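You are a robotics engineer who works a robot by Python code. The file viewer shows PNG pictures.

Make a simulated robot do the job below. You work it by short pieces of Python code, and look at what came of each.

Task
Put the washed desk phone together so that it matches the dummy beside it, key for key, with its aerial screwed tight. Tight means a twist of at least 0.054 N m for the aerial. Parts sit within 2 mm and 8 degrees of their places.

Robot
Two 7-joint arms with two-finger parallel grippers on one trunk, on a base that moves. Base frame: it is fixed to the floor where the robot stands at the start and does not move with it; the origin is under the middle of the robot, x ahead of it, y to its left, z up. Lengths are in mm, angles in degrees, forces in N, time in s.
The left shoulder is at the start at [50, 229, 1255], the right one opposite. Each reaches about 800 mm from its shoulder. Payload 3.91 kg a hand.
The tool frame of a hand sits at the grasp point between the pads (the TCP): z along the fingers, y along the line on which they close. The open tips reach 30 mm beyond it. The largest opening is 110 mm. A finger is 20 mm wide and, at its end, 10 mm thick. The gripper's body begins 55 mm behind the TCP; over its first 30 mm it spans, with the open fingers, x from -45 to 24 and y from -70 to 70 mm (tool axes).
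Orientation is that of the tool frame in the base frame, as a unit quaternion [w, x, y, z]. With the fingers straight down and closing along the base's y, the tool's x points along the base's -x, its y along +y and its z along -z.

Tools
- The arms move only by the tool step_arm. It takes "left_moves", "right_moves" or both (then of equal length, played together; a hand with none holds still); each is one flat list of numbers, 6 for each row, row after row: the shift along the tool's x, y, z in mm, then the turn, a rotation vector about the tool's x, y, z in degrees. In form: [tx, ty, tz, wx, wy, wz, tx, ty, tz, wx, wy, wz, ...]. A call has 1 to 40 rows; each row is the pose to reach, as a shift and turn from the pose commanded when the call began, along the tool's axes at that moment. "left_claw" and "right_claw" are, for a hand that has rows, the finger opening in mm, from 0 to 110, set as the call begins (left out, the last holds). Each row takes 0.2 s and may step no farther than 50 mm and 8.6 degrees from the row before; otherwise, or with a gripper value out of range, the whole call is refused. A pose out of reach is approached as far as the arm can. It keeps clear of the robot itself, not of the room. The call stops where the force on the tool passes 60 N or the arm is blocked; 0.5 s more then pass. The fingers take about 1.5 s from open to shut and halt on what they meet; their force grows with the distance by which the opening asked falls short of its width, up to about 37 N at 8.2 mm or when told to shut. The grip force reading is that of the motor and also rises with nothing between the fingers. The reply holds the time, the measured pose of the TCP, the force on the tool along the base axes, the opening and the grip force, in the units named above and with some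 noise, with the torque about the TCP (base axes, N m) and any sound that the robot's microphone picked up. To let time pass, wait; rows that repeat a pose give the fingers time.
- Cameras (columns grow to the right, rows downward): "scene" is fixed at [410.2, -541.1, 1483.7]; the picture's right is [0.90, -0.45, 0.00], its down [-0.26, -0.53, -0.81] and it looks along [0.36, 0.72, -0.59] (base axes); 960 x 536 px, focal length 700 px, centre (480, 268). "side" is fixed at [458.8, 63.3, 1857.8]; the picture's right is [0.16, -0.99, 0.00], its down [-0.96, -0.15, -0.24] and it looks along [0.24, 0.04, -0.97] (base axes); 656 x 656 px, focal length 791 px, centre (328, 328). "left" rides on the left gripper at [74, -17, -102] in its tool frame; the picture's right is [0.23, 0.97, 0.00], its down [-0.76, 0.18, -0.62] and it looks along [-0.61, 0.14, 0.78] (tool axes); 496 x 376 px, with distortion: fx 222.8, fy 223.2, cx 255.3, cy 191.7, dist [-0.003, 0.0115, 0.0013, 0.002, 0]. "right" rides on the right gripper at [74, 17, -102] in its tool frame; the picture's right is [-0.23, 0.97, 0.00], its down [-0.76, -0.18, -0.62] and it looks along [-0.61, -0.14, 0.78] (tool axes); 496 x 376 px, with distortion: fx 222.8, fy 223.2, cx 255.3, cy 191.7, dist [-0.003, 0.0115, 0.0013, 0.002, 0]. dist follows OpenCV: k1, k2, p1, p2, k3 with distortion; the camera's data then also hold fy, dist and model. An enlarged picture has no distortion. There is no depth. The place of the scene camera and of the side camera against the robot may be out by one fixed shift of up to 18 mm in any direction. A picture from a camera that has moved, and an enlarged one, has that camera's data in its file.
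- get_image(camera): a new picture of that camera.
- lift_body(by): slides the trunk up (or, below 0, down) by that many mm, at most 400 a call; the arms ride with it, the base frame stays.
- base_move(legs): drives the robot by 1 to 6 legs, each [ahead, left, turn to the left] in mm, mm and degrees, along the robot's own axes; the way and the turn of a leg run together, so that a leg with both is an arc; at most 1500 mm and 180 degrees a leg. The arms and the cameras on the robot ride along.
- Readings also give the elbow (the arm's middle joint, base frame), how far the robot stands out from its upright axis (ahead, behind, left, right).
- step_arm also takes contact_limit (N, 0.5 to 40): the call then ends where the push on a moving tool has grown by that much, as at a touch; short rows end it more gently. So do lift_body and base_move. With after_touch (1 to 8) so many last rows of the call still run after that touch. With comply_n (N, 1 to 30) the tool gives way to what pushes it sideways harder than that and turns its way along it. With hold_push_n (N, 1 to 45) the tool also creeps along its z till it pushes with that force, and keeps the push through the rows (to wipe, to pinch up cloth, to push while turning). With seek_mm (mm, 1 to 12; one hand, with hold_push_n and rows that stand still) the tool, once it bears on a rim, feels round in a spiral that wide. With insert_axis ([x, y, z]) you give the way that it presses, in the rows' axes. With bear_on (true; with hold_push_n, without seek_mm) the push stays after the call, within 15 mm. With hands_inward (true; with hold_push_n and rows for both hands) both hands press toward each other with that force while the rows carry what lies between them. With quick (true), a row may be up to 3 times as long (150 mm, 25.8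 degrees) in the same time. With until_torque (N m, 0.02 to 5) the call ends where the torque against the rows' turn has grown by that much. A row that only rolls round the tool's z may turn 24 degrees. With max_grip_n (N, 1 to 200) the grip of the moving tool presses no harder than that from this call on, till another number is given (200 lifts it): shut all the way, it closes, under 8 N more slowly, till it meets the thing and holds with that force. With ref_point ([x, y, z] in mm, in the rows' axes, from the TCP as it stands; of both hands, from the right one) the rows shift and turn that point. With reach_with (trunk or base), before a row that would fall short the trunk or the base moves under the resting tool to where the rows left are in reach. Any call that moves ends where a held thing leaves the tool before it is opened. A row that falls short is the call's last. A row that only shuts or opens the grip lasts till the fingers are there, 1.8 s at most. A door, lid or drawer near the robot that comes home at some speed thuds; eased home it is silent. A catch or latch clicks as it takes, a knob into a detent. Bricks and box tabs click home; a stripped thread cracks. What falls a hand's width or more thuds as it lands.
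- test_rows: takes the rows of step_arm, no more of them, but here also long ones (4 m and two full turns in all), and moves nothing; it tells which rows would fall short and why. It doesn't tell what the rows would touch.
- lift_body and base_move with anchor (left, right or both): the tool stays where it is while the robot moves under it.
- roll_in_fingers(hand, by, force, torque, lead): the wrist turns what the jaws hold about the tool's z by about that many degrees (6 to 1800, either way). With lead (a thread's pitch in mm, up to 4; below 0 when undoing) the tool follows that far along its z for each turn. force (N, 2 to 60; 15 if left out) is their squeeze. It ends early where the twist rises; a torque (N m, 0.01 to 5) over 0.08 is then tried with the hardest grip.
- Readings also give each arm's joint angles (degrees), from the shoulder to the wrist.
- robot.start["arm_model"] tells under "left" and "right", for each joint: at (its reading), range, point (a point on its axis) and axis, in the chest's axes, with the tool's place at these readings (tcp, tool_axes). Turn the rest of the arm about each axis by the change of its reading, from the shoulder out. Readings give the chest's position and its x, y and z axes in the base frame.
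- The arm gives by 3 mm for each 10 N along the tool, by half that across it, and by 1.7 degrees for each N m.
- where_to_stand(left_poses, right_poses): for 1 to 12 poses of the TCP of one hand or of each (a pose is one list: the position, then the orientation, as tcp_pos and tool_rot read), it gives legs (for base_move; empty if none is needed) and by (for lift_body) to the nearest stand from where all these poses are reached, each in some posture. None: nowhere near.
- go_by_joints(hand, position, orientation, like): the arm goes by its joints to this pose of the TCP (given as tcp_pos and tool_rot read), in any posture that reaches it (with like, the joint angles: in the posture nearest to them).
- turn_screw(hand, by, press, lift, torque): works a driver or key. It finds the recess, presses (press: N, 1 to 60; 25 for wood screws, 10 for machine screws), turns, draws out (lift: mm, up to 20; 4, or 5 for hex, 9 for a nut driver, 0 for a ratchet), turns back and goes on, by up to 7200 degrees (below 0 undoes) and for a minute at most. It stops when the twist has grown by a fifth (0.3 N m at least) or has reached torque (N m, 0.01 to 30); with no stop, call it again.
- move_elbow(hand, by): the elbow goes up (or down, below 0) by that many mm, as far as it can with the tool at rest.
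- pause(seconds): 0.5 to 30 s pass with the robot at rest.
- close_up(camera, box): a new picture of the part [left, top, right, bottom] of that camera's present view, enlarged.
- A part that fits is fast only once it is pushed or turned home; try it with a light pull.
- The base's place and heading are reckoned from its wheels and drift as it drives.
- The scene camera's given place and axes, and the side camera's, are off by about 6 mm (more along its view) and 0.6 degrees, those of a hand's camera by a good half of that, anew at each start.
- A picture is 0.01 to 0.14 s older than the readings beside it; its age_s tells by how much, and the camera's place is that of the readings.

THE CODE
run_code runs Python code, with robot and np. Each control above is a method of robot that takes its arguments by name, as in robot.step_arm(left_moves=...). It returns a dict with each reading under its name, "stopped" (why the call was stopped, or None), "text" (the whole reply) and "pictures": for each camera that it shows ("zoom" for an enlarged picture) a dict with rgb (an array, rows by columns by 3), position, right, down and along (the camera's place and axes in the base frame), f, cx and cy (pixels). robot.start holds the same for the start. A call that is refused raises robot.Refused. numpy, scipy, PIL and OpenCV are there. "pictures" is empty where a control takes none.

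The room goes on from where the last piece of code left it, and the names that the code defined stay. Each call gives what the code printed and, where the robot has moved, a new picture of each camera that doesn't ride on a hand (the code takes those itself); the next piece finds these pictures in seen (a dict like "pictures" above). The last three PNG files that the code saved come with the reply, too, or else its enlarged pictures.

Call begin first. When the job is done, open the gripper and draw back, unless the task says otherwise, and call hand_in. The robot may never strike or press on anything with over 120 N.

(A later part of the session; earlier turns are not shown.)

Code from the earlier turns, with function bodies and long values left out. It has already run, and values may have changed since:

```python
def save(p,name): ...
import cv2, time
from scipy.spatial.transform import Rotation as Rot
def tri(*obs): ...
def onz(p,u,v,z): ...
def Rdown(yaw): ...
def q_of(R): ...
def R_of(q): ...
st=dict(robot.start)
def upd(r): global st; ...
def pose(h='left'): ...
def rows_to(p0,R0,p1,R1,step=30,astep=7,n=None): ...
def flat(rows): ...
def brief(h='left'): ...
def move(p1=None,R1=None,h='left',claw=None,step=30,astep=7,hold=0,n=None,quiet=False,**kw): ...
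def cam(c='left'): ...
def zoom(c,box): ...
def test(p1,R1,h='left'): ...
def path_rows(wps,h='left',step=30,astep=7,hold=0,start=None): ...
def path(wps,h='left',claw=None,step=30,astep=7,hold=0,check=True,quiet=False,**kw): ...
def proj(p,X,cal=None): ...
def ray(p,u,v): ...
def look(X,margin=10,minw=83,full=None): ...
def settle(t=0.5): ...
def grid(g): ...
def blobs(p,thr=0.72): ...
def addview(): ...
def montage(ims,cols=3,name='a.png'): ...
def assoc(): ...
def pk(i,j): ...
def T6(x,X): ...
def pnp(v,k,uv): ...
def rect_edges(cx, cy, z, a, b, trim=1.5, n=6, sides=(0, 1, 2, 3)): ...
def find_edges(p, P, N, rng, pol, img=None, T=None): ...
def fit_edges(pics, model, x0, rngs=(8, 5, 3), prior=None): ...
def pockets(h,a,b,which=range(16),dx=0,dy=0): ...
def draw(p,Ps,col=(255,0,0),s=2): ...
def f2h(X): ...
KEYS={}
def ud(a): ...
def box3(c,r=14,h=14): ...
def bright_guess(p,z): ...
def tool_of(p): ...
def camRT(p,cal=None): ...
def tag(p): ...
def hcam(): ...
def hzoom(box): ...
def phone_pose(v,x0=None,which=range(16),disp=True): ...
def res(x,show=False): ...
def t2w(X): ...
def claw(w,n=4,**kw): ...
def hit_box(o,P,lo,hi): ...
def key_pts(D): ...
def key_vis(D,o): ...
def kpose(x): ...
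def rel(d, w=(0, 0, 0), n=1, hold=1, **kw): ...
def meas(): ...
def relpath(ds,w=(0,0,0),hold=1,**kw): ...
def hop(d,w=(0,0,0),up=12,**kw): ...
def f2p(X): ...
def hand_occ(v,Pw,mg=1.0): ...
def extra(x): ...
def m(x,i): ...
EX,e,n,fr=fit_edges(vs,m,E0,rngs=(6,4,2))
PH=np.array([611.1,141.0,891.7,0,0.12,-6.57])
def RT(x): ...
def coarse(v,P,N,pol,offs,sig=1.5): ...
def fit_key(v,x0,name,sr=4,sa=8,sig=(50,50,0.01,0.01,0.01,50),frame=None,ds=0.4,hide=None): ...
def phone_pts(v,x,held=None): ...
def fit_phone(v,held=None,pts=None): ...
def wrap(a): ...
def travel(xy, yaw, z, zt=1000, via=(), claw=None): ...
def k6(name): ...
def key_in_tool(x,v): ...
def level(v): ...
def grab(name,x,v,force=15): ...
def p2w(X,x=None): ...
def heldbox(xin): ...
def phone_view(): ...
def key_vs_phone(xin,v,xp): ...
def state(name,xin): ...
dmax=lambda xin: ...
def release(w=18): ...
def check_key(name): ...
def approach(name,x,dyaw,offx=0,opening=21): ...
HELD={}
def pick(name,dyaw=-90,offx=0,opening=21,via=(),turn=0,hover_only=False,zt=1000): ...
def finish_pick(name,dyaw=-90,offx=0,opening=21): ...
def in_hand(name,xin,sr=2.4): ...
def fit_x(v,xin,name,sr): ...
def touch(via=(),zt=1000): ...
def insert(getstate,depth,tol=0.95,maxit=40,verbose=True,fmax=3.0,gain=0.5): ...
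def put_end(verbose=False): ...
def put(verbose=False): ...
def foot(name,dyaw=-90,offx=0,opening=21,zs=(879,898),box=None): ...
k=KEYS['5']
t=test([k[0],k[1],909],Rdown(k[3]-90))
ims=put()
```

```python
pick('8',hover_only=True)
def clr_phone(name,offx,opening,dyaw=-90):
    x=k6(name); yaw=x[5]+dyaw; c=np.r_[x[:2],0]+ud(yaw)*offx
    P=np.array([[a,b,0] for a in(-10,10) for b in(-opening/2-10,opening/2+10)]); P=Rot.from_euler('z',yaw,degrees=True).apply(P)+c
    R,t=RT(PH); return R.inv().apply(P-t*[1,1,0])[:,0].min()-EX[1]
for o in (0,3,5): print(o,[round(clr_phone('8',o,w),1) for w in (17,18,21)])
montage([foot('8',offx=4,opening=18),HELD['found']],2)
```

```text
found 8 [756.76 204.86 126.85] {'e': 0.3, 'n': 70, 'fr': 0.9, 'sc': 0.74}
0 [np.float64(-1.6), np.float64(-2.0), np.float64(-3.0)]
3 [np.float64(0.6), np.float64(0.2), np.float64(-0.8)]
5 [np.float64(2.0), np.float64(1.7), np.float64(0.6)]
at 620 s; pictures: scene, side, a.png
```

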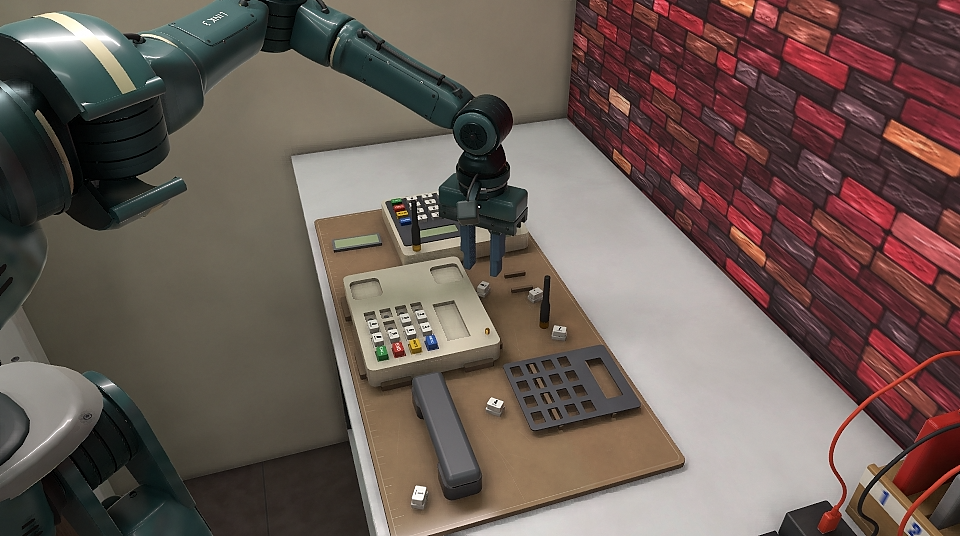

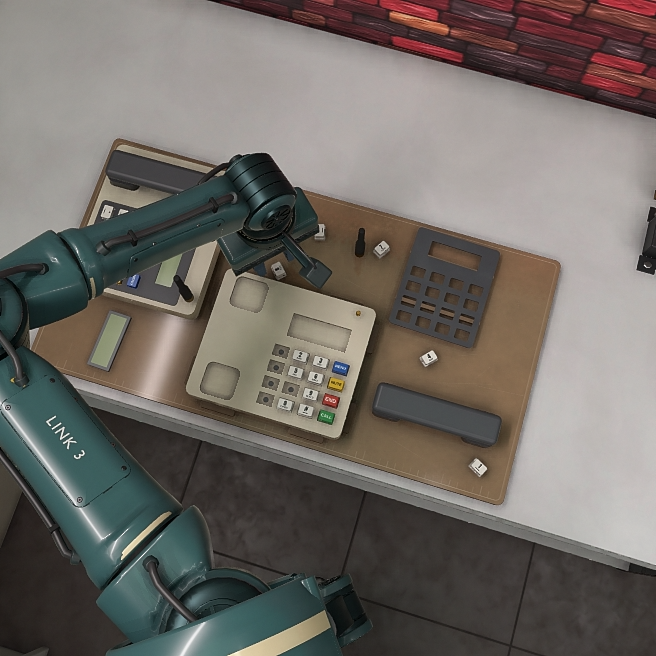

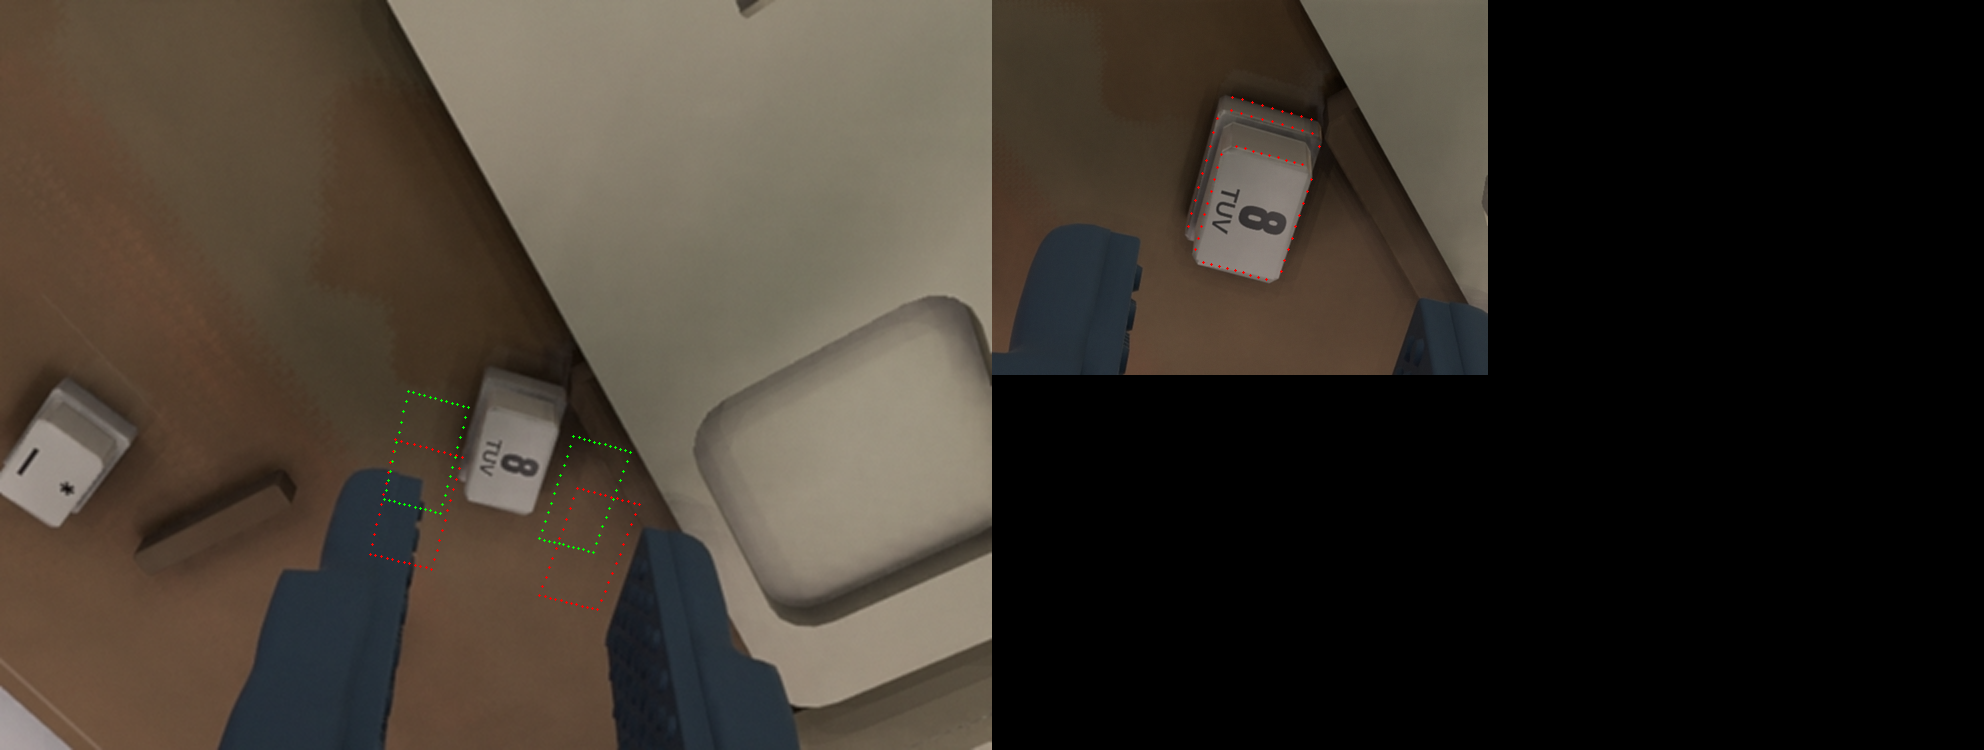

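```python
x=k6('8'); yaw=x[5]-90
move(np.r_[x[:2],936]+ud(yaw)*6,Rdown(yaw),claw=18,hold=6)
r=move(np.r_[x[:2],923]+ud(yaw)*6,Rdown(yaw),step=2,hold=1,contact_limit=3); assert not r['stopped']
finish_pick('8',offx=6,opening=18); touch(); ims=put(True); montage(ims)
```

```text
t=621.4 left p=[762.2 205.2 935.9] yaw=36.8 z=[-0.001, 0.008, -1.0] F=[0.3, 0.5, 0.1] w=18.5 gf=0.1 stop=None
t=623.2 left p=[762.4 210.4 924.1] yaw=36.8 z=[0.003, -0.003, -1.0] F=[-0.5, 0.1, -0.3] w=18.5 gf=0.2 stop=None
 at key 8 [757.37 203.15 127.08] {'e': 0.41, 'n': 68, 'fr': 0.88, 'sc': 0.65} err [0.75 0.16 0.37] its 3 zh 909.7 read 910.5
 grip 11.3 11.3 15.4 [ -6.75   0.56 -28.01  -0.    -0.36  90.24]
 touch F 2.5 dz -0.4 in hand [ -6.43   0.25 -27.61  -0.     0.41  91.09] {'e': 0.17, 'n': 42, 'fr': 0.88, 'sc': 0.59} overlap 2.1 mat 868.4
  0 d=[-0.06  0.54  4.73] e=[ 0.16 -0.02  0.07] F=[-0.1 -0.4 -0.6]
  1 d=[-0.18  0.64  1.06] e=[ 0.16 -0.03  0.08] F=[-0.3  0.2 -0.1]
  2 d=[-0.53 -0.33  0.05] e=[ 0.14 -0.02  0.07] F=[ 0.5 -0.3 -0.3]
  3 d=[-0.54 -0.28 -1.  ] e=[ 0.15 -0.03  0.07] F=[1.1 0.6 0.6]
  4 d=[ 0.23  0.17 -2.21] e=[ 0.09 -0.06  0.07] F=[-0.2 -1.5  1.1]
 seated 8 offset [-0.15  0.12] turn 1.3 {'e': 0.43, 'n': 42, 'fr': 0.83, 'sc': 0.72}
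at 652 s; pictures: scene, side, a.png
```

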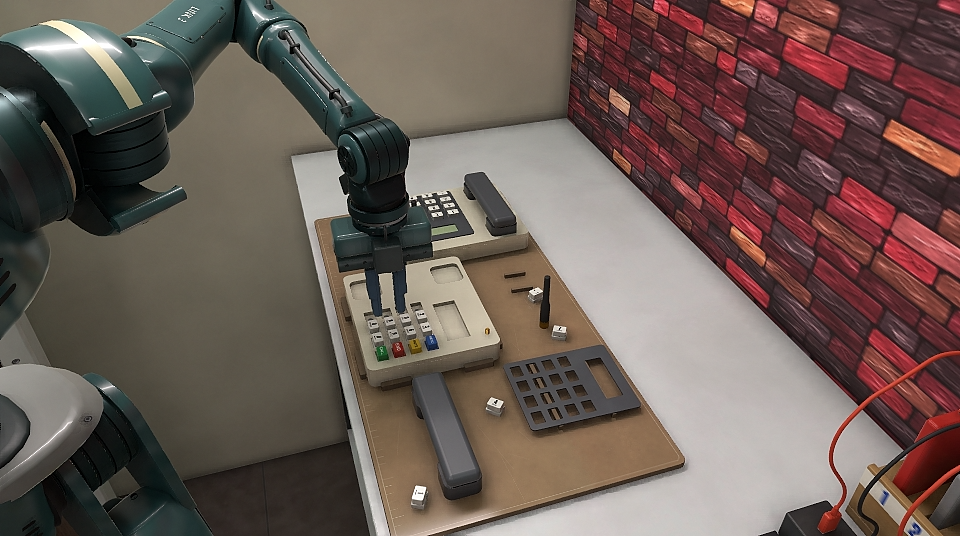

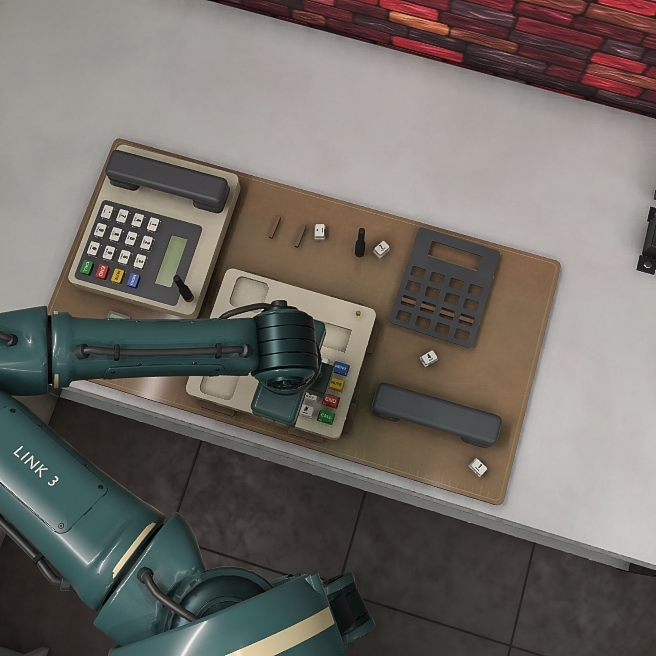

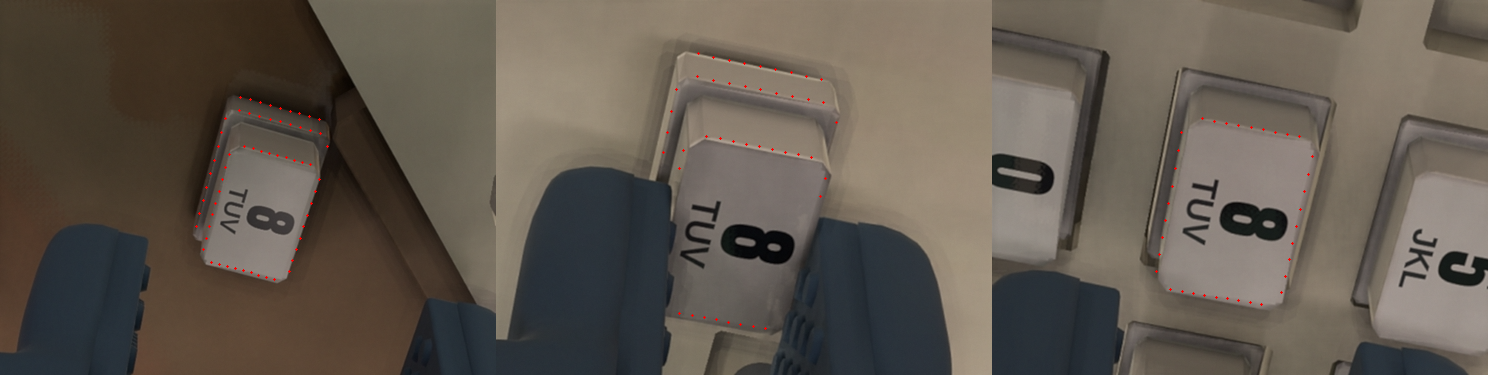

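```python
KEYS['4'][[0,1,3]]=[675,-8.3,39.7]
pick('4'); touch(); ims=put(); montage(ims)
pick('*'); touch(); ims+=put(); montage(ims); print(st['left_joint angles'])
```

```text
found 4 [676.4   -8.83  39.72] {'e': 0.27, 'n': 70, 'fr': 0.8, 'sc': 0.88}
 at key 4 [675.55  -9.66  40.14] {'e': 0.59, 'n': 70, 'fr': 0.6, 'sc': 0.84} err [ 0.04 -0.55  0.08] its 4 zh 909.2 read 909.4
 grip 11.1 11.1 15.7 [ -0.09  -0.45 -27.47   0.11   0.3   90.04]
 touch F 2.6 dz -0.06 in hand [  0.04   0.25 -27.41  -0.     0.29  90.01] {'e': 0.18, 'n': 40, 'fr': 0.93, 'sc': 0.61} overlap 2.3 mat 868.1
  6 d=[-0.18  0.13 -2.62] e=[-0.26 -0.25  0.24] F=[ 0.8 -0.8 -0.4]
 seated 4 offset [-0.45  0.03] turn 1.0 {'e': 0.34, 'n': 41, 'fr': 0.83, 'sc': 0.73}
 found * [820.61 159.84  98.79] {'e': 0.56, 'n': 67, 'fr': 0.76, 'sc': 0.76}
 at key * [819.62 159.05  99.25] {'e': 0.31, 'n': 63, 'fr': 0.79, 'sc': 0.64} err [-0.29 -0.45  0.02] its 3 zh 909.0 read 909.1
 grip 11.4 11.4 14.4 [  0.23  -0.25 -27.35   0.12   0.1   89.96]
 touch F 3.2 dz -0.54 in hand [  0.15   0.25 -26.81   0.     0.12  90.  ] {'e': 0.29, 'n': 40, 'fr': 0.93, 'sc': 0.58} overlap 2.9 mat 868.5
  4 d=[-0.01  0.4  -2.1 ] e=[ 0.09 -0.03 -0.21] F=[-0.9 -0.5  0.1]
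 seated * offset [-0.38 -0.42] turn 0.5 {'e': 0.35, 'n': 41, 'fr': 0.8, 'sc': 0.73}
[71.0, 133.2, -101.0, 141.7, 78.1, -64.3, -27.5]
at 718 s; pictures: scene, side, a.png
```

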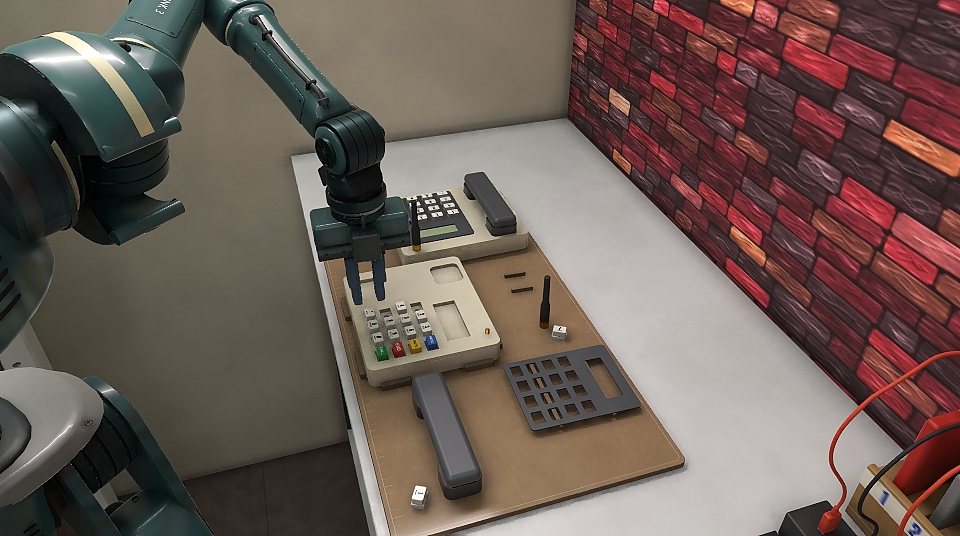

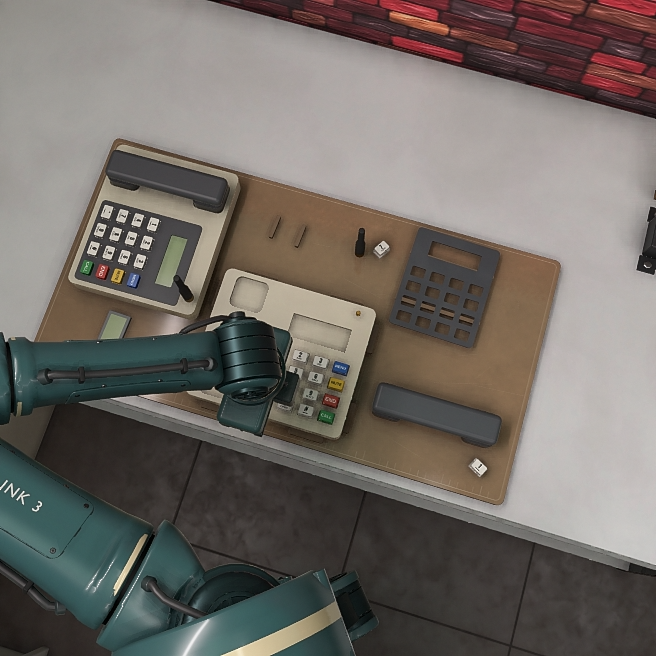

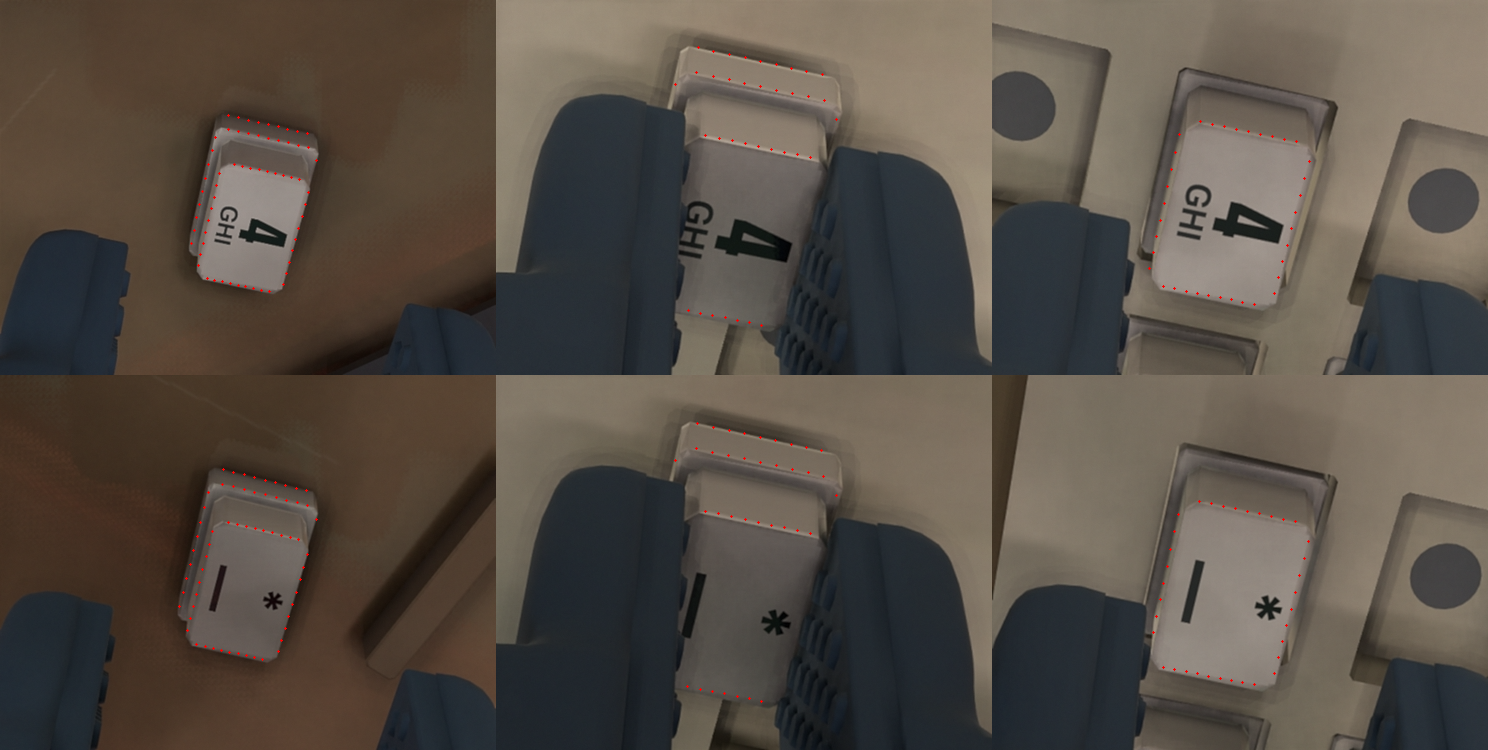

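```python
travel([570,-60],-96.6,965,via=[(640,30)],claw=100); settle(); hv1=hzoom([60,0,440,288]); 
travel([600,-50],-6.6,985,zt=985); settle(); hv2=hzoom([60,0,440,288])
travel([580,-50],-186.6,985,zt=985); settle(); hv3=hzoom([60,0,440,288])
montage([cv2.resize(v['rgb'],None,fx=2,fy=2,interpolation=cv2.INTER_CUBIC) for v in (hv1,hv2,hv3)],2)
```

```text
at 734 s; pictures: scene, side, a.png
```

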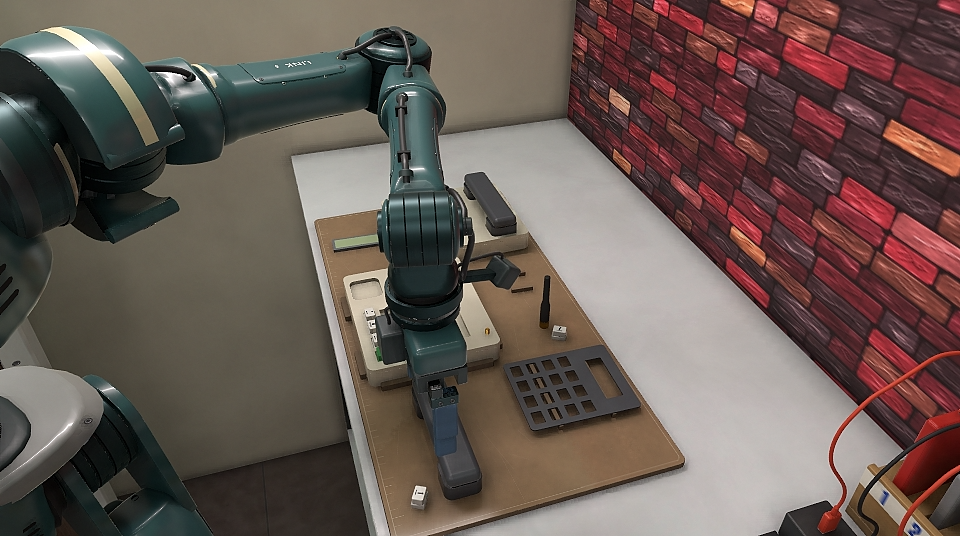

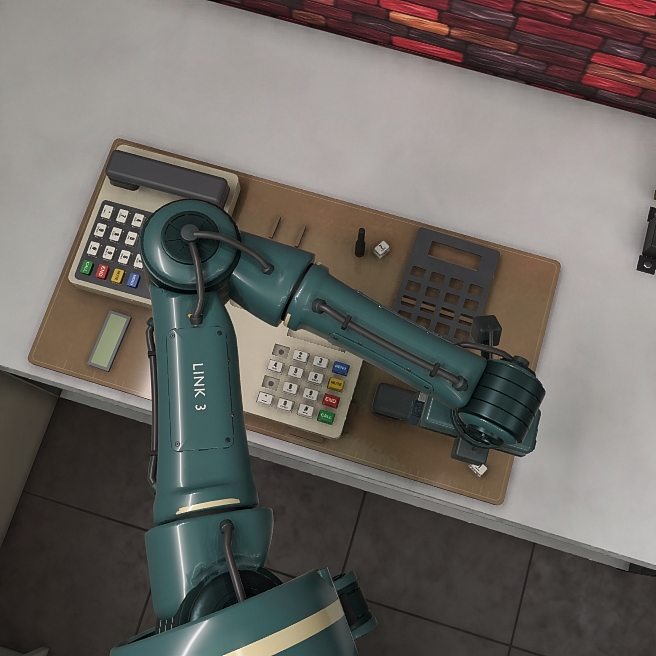

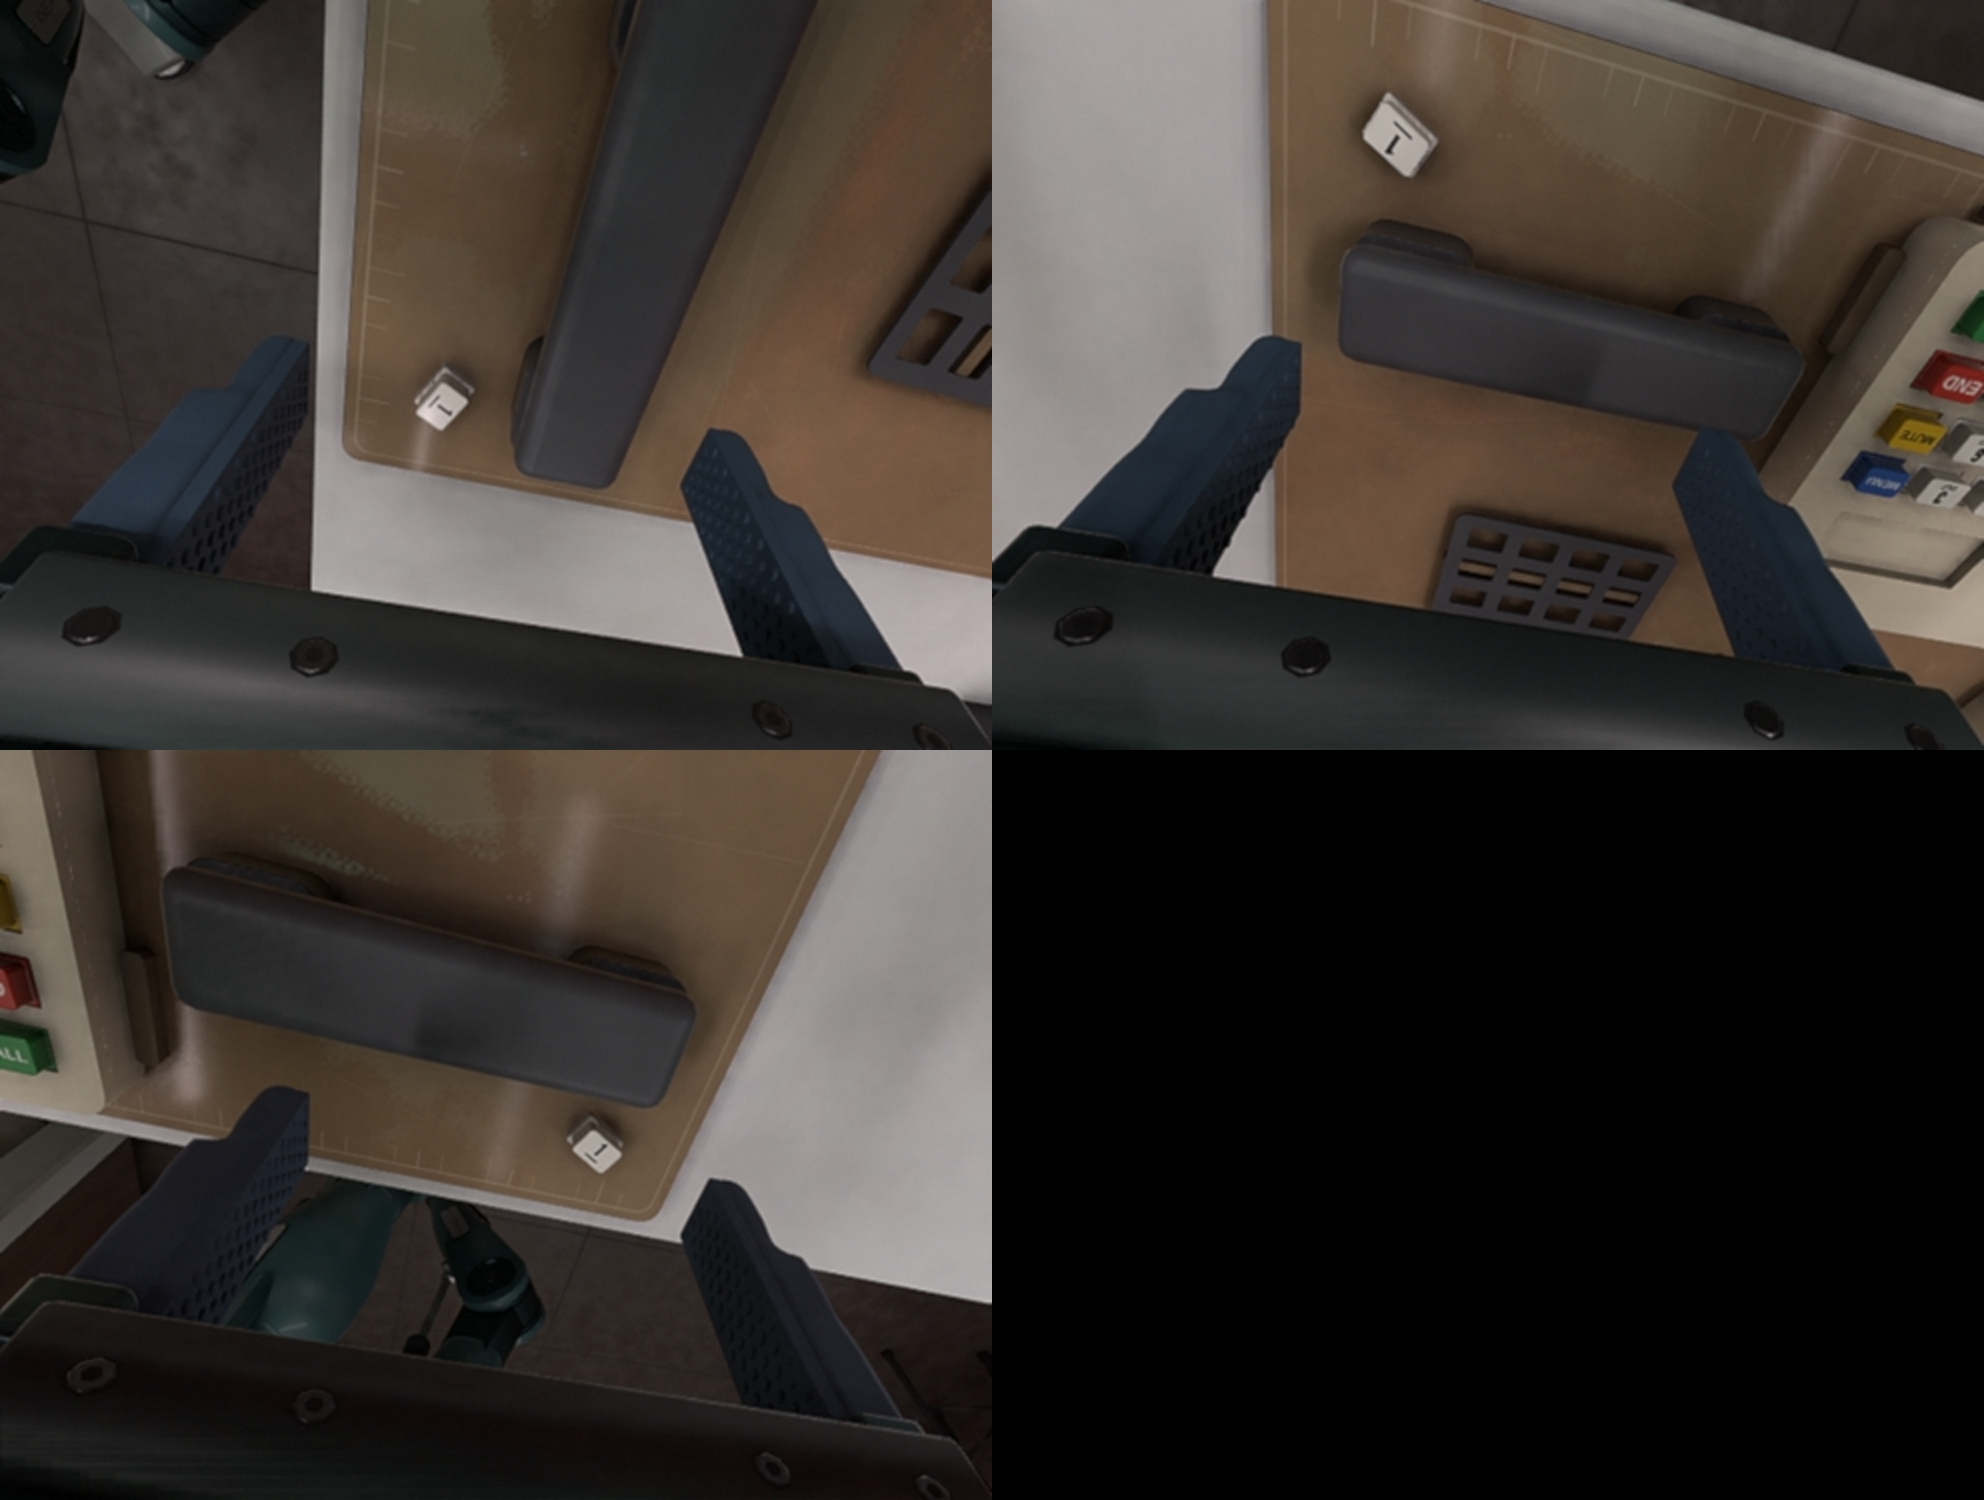

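```python
def w2p(X): R,t=RT(PH); return R.inv().apply(np.array(X)-t)
def pz(v,u,w,z): return w2p(onz(v,u/2,w/2,z))[:2]
print('pad near edge',pz(hv2,1420-992,224,868),pz(hv2,1740-992,302,868),' other side',pz(hv3,625,949-750,868),pz(hv3,255,854-750,868))
for z_ in (895,900,905,910):
    print(z_,'far hv2',pz(hv2,1550-992,397,z_),'far hv3',pz(hv3,420,1056-750,z_),'hv1 L',pz(hv1,580,205,z_),pz(hv1,527,410,z_),'R',pz(hv1,727,205,z_),pz(hv1,640,425,z_),'end',pz(hv1,565,483,z_),pz(hv2,1340-992,305,z_),pz(hv3,680,1055-750,z_),'end2',pz(hv3,168,940-750,z_),pz(hv2,1783-992,398,z_))
print('key1',w2p(k6('1')[:3]),pz(hv2,1398-992,140,882),pz(hv3,597,1150-750,882))
```

```text
pad near edge [  -9.7  -226.99] [ -10.32 -105.95]  other side [  33.8 -224.5] [  32.76 -103.25]
895 far hv2 [  30.88 -169.9 ] far hv3 [  -8.13 -163.59] hv1 L [  -7.04 -158.39] [  -5.71 -223.1 ] R [  31.6  -149.38] [  33.62 -219.91] end [  15.53 -249.93] [  14.03 -247.14] [  11.97 -247.45] end2 [  9.3  -86.62] [ 11.45 -86.55]
900 far hv2 [  28.29 -170.94] far hv3 [  -6.16 -163.95] hv1 L [  -7.78 -157.47] [  -6.48 -220.31] R [  29.75 -148.73] [  31.7  -217.21] end [  14.14 -246.37] [  11.88 -246.15] [  13.4  -245.61] end2 [ 10.81 -88.99] [  9.37 -89.77]
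905 far hv2 [  25.71 -171.98] far hv3 [  -4.2  -164.31] hv1 L [  -8.52 -156.56] [  -7.26 -217.53] R [  27.89 -148.08] [  29.78 -214.52] end [  12.74 -242.81] [   9.74 -245.16] [  14.84 -243.78] end2 [ 12.32 -91.37] [  7.29 -93.  ]
910 far hv2 [  23.12 -173.02] far hv3 [  -2.23 -164.66] hv1 L [  -9.26 -155.65] [  -8.04 -214.74] R [  26.03 -147.43] [  27.86 -211.83] end [  11.35 -239.24] [   7.59 -244.17] [  16.28 -241.94] end2 [ 13.82 -93.74] [  5.21 -96.22]
key1 [ -35.65 -237.21  -10.13] [ -35.22 -235.61] [ -34.59 -235.66]
at 734 s; pictures: none, as the robot has not moved
```

```python
pick('1',hover_only=True,zt=985)
x=k6('1'); yaw=x[5]-90
move(np.r_[x[:2],938]+ud(yaw)*3,Rdown(yaw),claw=19,hold=6)
r=move(np.r_[x[:2],923]+ud(yaw)*3,Rdown(yaw),step=2,hold=1,contact_limit=3); assert not r['stopped']
finish_pick('1',offx=3,opening=19); touch(via=[(640,30)]); ims=put(); montage(ims)
```

```text
found 1 [549.86 -90.23 -35.57] {'e': 0.37, 'n': 70, 'fr': 0.87, 'sc': 0.85}
t=739.1 left p=[548.7 -90.5 937.9] yaw=-125.9 z=[0.002, 0.001, -1.0] F=[0.7, 0.0, 0.8] w=19.2 gf=0.0 stop=None
t=741.1 left p=[546.7 -94.5 923.8] yaw=-125.3 z=[-0.001, 0.002, -1.0] F=[0.7, 0.0, 0.4] w=19.2 gf=0.0 stop=None
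 at key 1 [549.78 -89.78 -35.02] {'e': 0.62, 'n': 66, 'fr': 0.82, 'sc': 0.75} err [-0.76  0.48  0.15] its 3 zh 909.3 read 909.6
 grip 11.1 11.1 14.1 [ -2.17   0.74 -27.59  -0.16  -0.05  90.21]
 touch F 2.9 dz -0.77 in hand [ -2.22   0.25 -26.82  -0.    -0.03  90.  ] {'e': 0.43, 'n': 25, 'fr': 0.56, 'sc': 0.46} overlap 2.9 mat 868.8
  6 d=[ 0.56 -0.81 -1.89] e=[-0.08 -0.22 -0.23] F=[ 0.2 -0.2  0.9]
 seated 1 offset [-0.5 -0.5] turn 0.4 {'e': 0.42, 'n': 41, 'fr': 0.85, 'sc': 0.71}
at 771 s; pictures: scene, side, a.png
```

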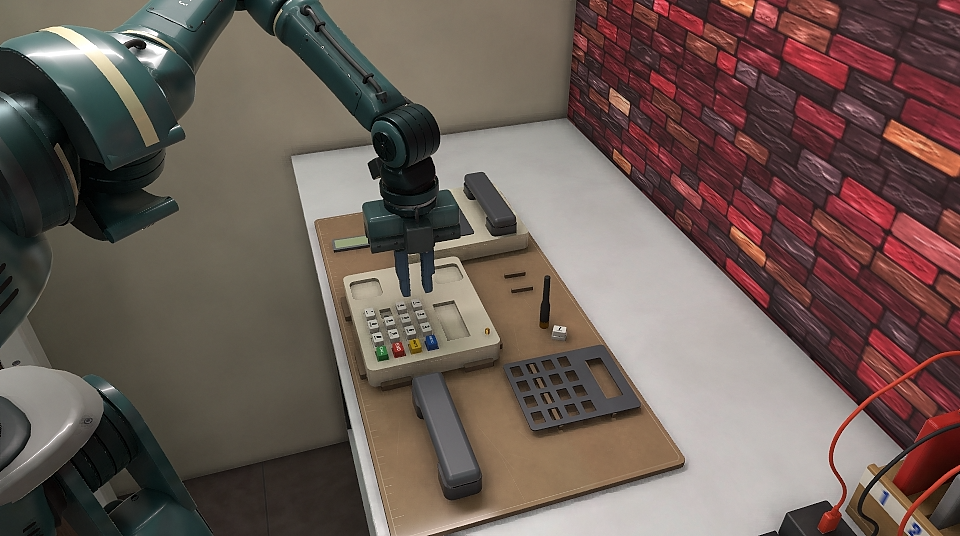

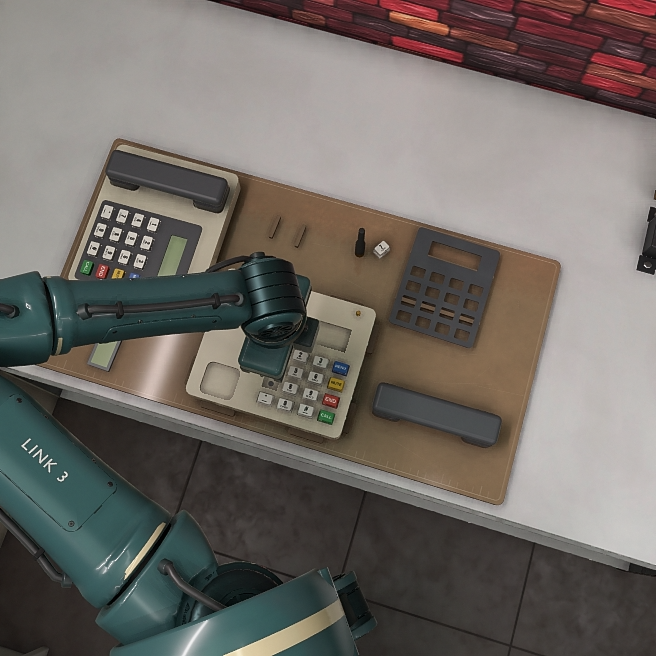

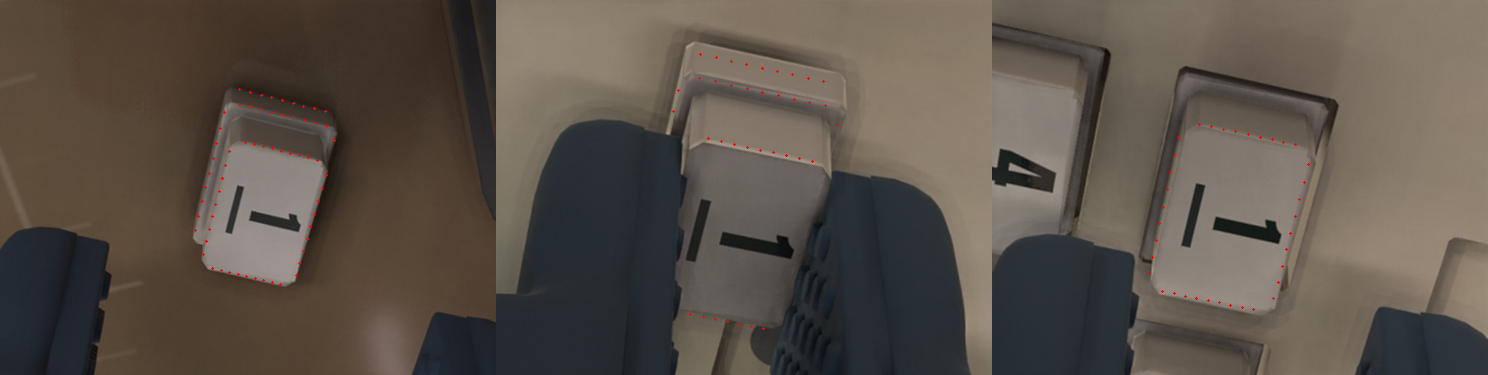

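```python
travel([805,80],-41,995,claw=70); settle()
av1=look(np.vstack([box3([803,100,955],r=12,h=90),box3(k6('7'))]),margin=3)
v=look(box3(k6('7'),r=17),margin=0,minw=55); x,q,Pw=fit_key(v,k6('7'),'7',sr=7,sa=10,ds=0.5); print(x,q); KEYS['7'][[0,1,3]]=x[[0,1,5]]; HELD['found']=draw(v,Pw,s=1)
travel([780,100],-6.6,995,zt=995); settle()
av2=look(np.vstack([box3([803,100,955],r=12,h=90)]),margin=3)
travel([803,130],-96.6,995,zt=995); settle()
av3=look(np.vstack([box3([803,100,955],r=12,h=90)]),margin=3)
montage([cv2.resize(v['rgb'],None,fx=2,fy=2,interpolation=cv2.INTER_CUBIC) for v in (av1,av2,av3)]+[HELD['found']],2)
```

```text
[810.23  73.67 881.7    0.     0.    52.08] {'e': 0.33, 'n': 71, 'fr': 0.86, 'sc': 0.91}
at 781 s; pictures: scene, side, a.png
```

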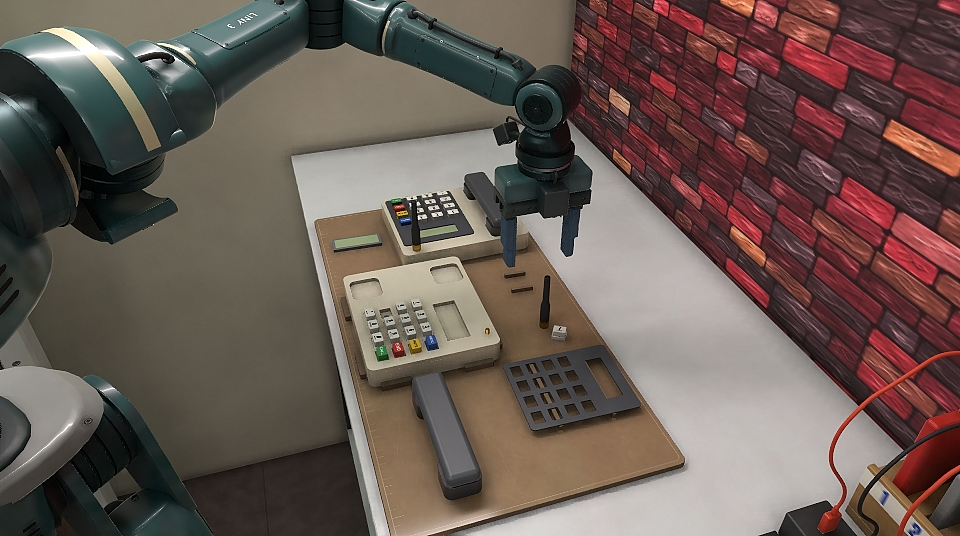

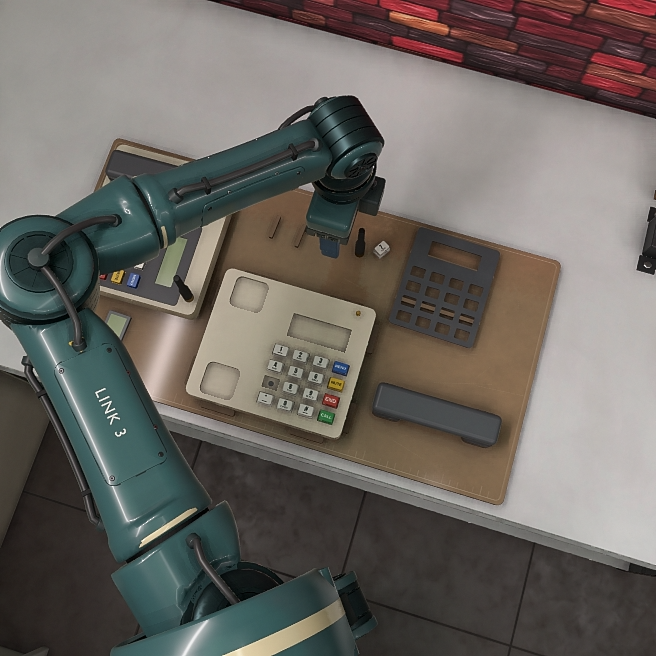

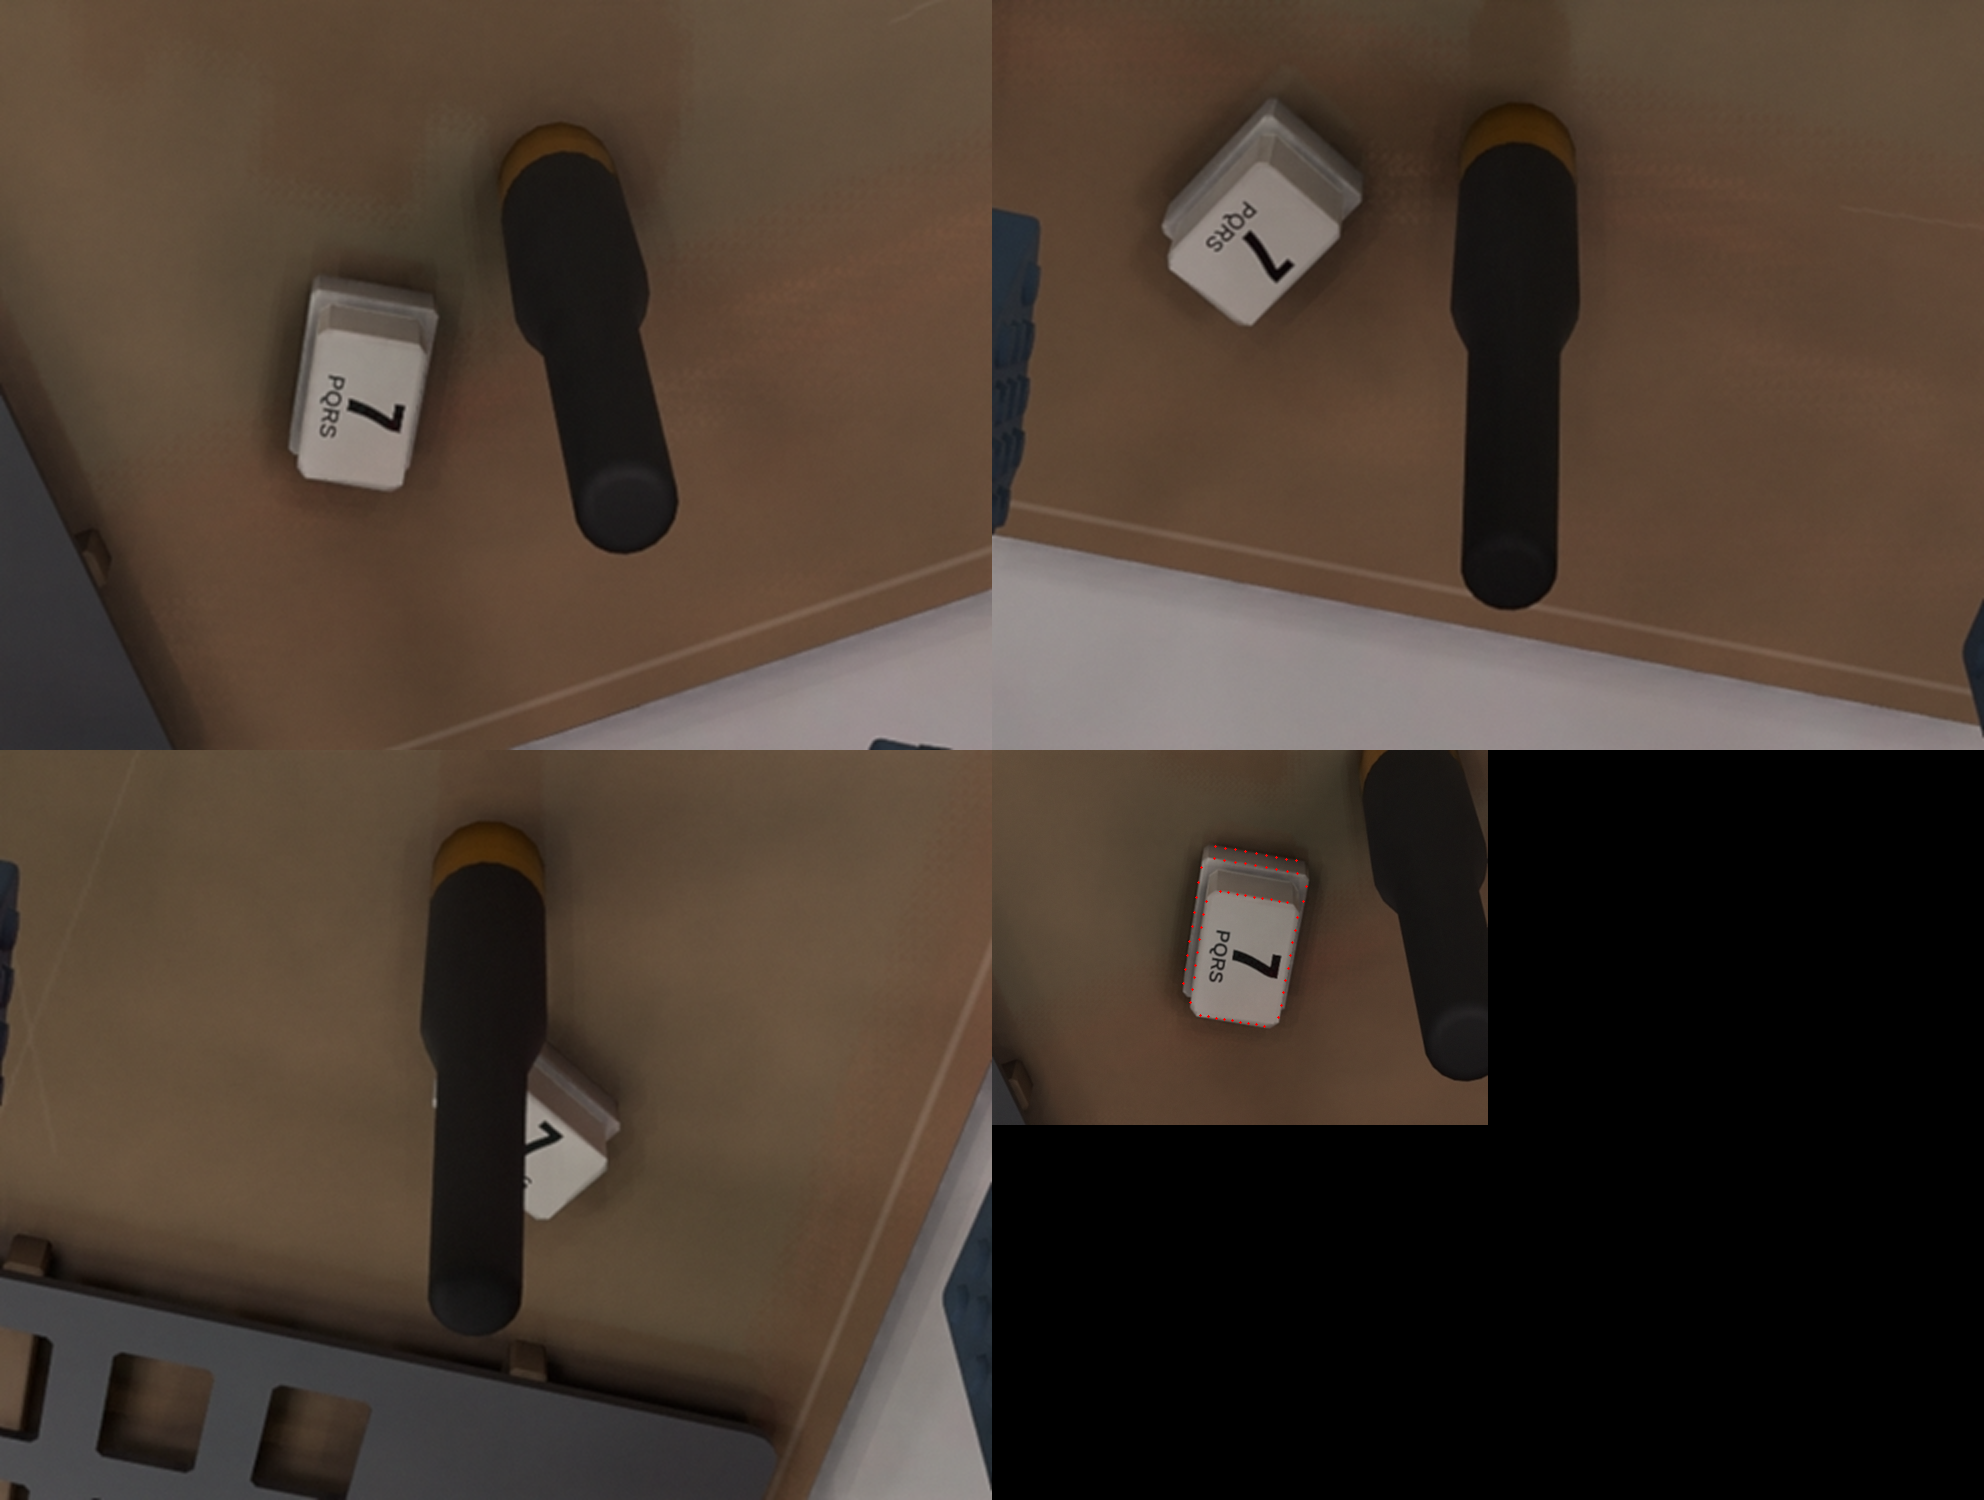

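```python
T,e=tri((av1,627/2,508/2),(av2,(1509-992)/2,568/2),(av3,475/2,(1297-750)/2)); print('top',T,e)
for v,(u0,w0),(u1,w1),(a0,b0),(a1,b1) in [(av1,(511,290),(648,280),(568,480),(673,475)),(av2,(1453-992,290),(1579-992,290),(1464-992,520),(1558-992,520)),(av3,(422,1010-750),(547,1010-750),(430,1260-750),(522,1260-750))]:
    def dist(u,w):
        o,d=ray(v,u/2,w/2); n=np.array([-d[1],d[0]]); n/=np.linalg.norm(n); t=((T[:2]-o[:2])@d[:2])/(d[:2]@d[:2]); return round(float((T[:2]-o[:2])@n),1),round(float(o[2]+t*d[2]),1)
    print(dist(u0,w0),dist(u1,w1),dist(a0,b0),dist(a1,b1))
k=k6('7'); print('aerial in tool frame at key',Rdown(k[5]-90).inv().apply(T-[k[0],k[1],909]))
AER=T.copy()
```

```text
top [802.09 102.35 951.68] [0.67, 0.31, 0.98]
(6.6, 900.3) (-6.2, 907.9) (4.2, 946.0) (-3.8, 950.1)
(6.4, 903.0) (-6.3, 902.4) (4.1, 945.2) (-3.9, 944.9)
(7.2, 901.1) (-5.8, 899.9) (4.7, 945.5) (-3.3, 945.0)
aerial in tool frame at key [ 24.04  17.62 -42.68]
at 781 s; pictures: none, as the robot has not moved
```

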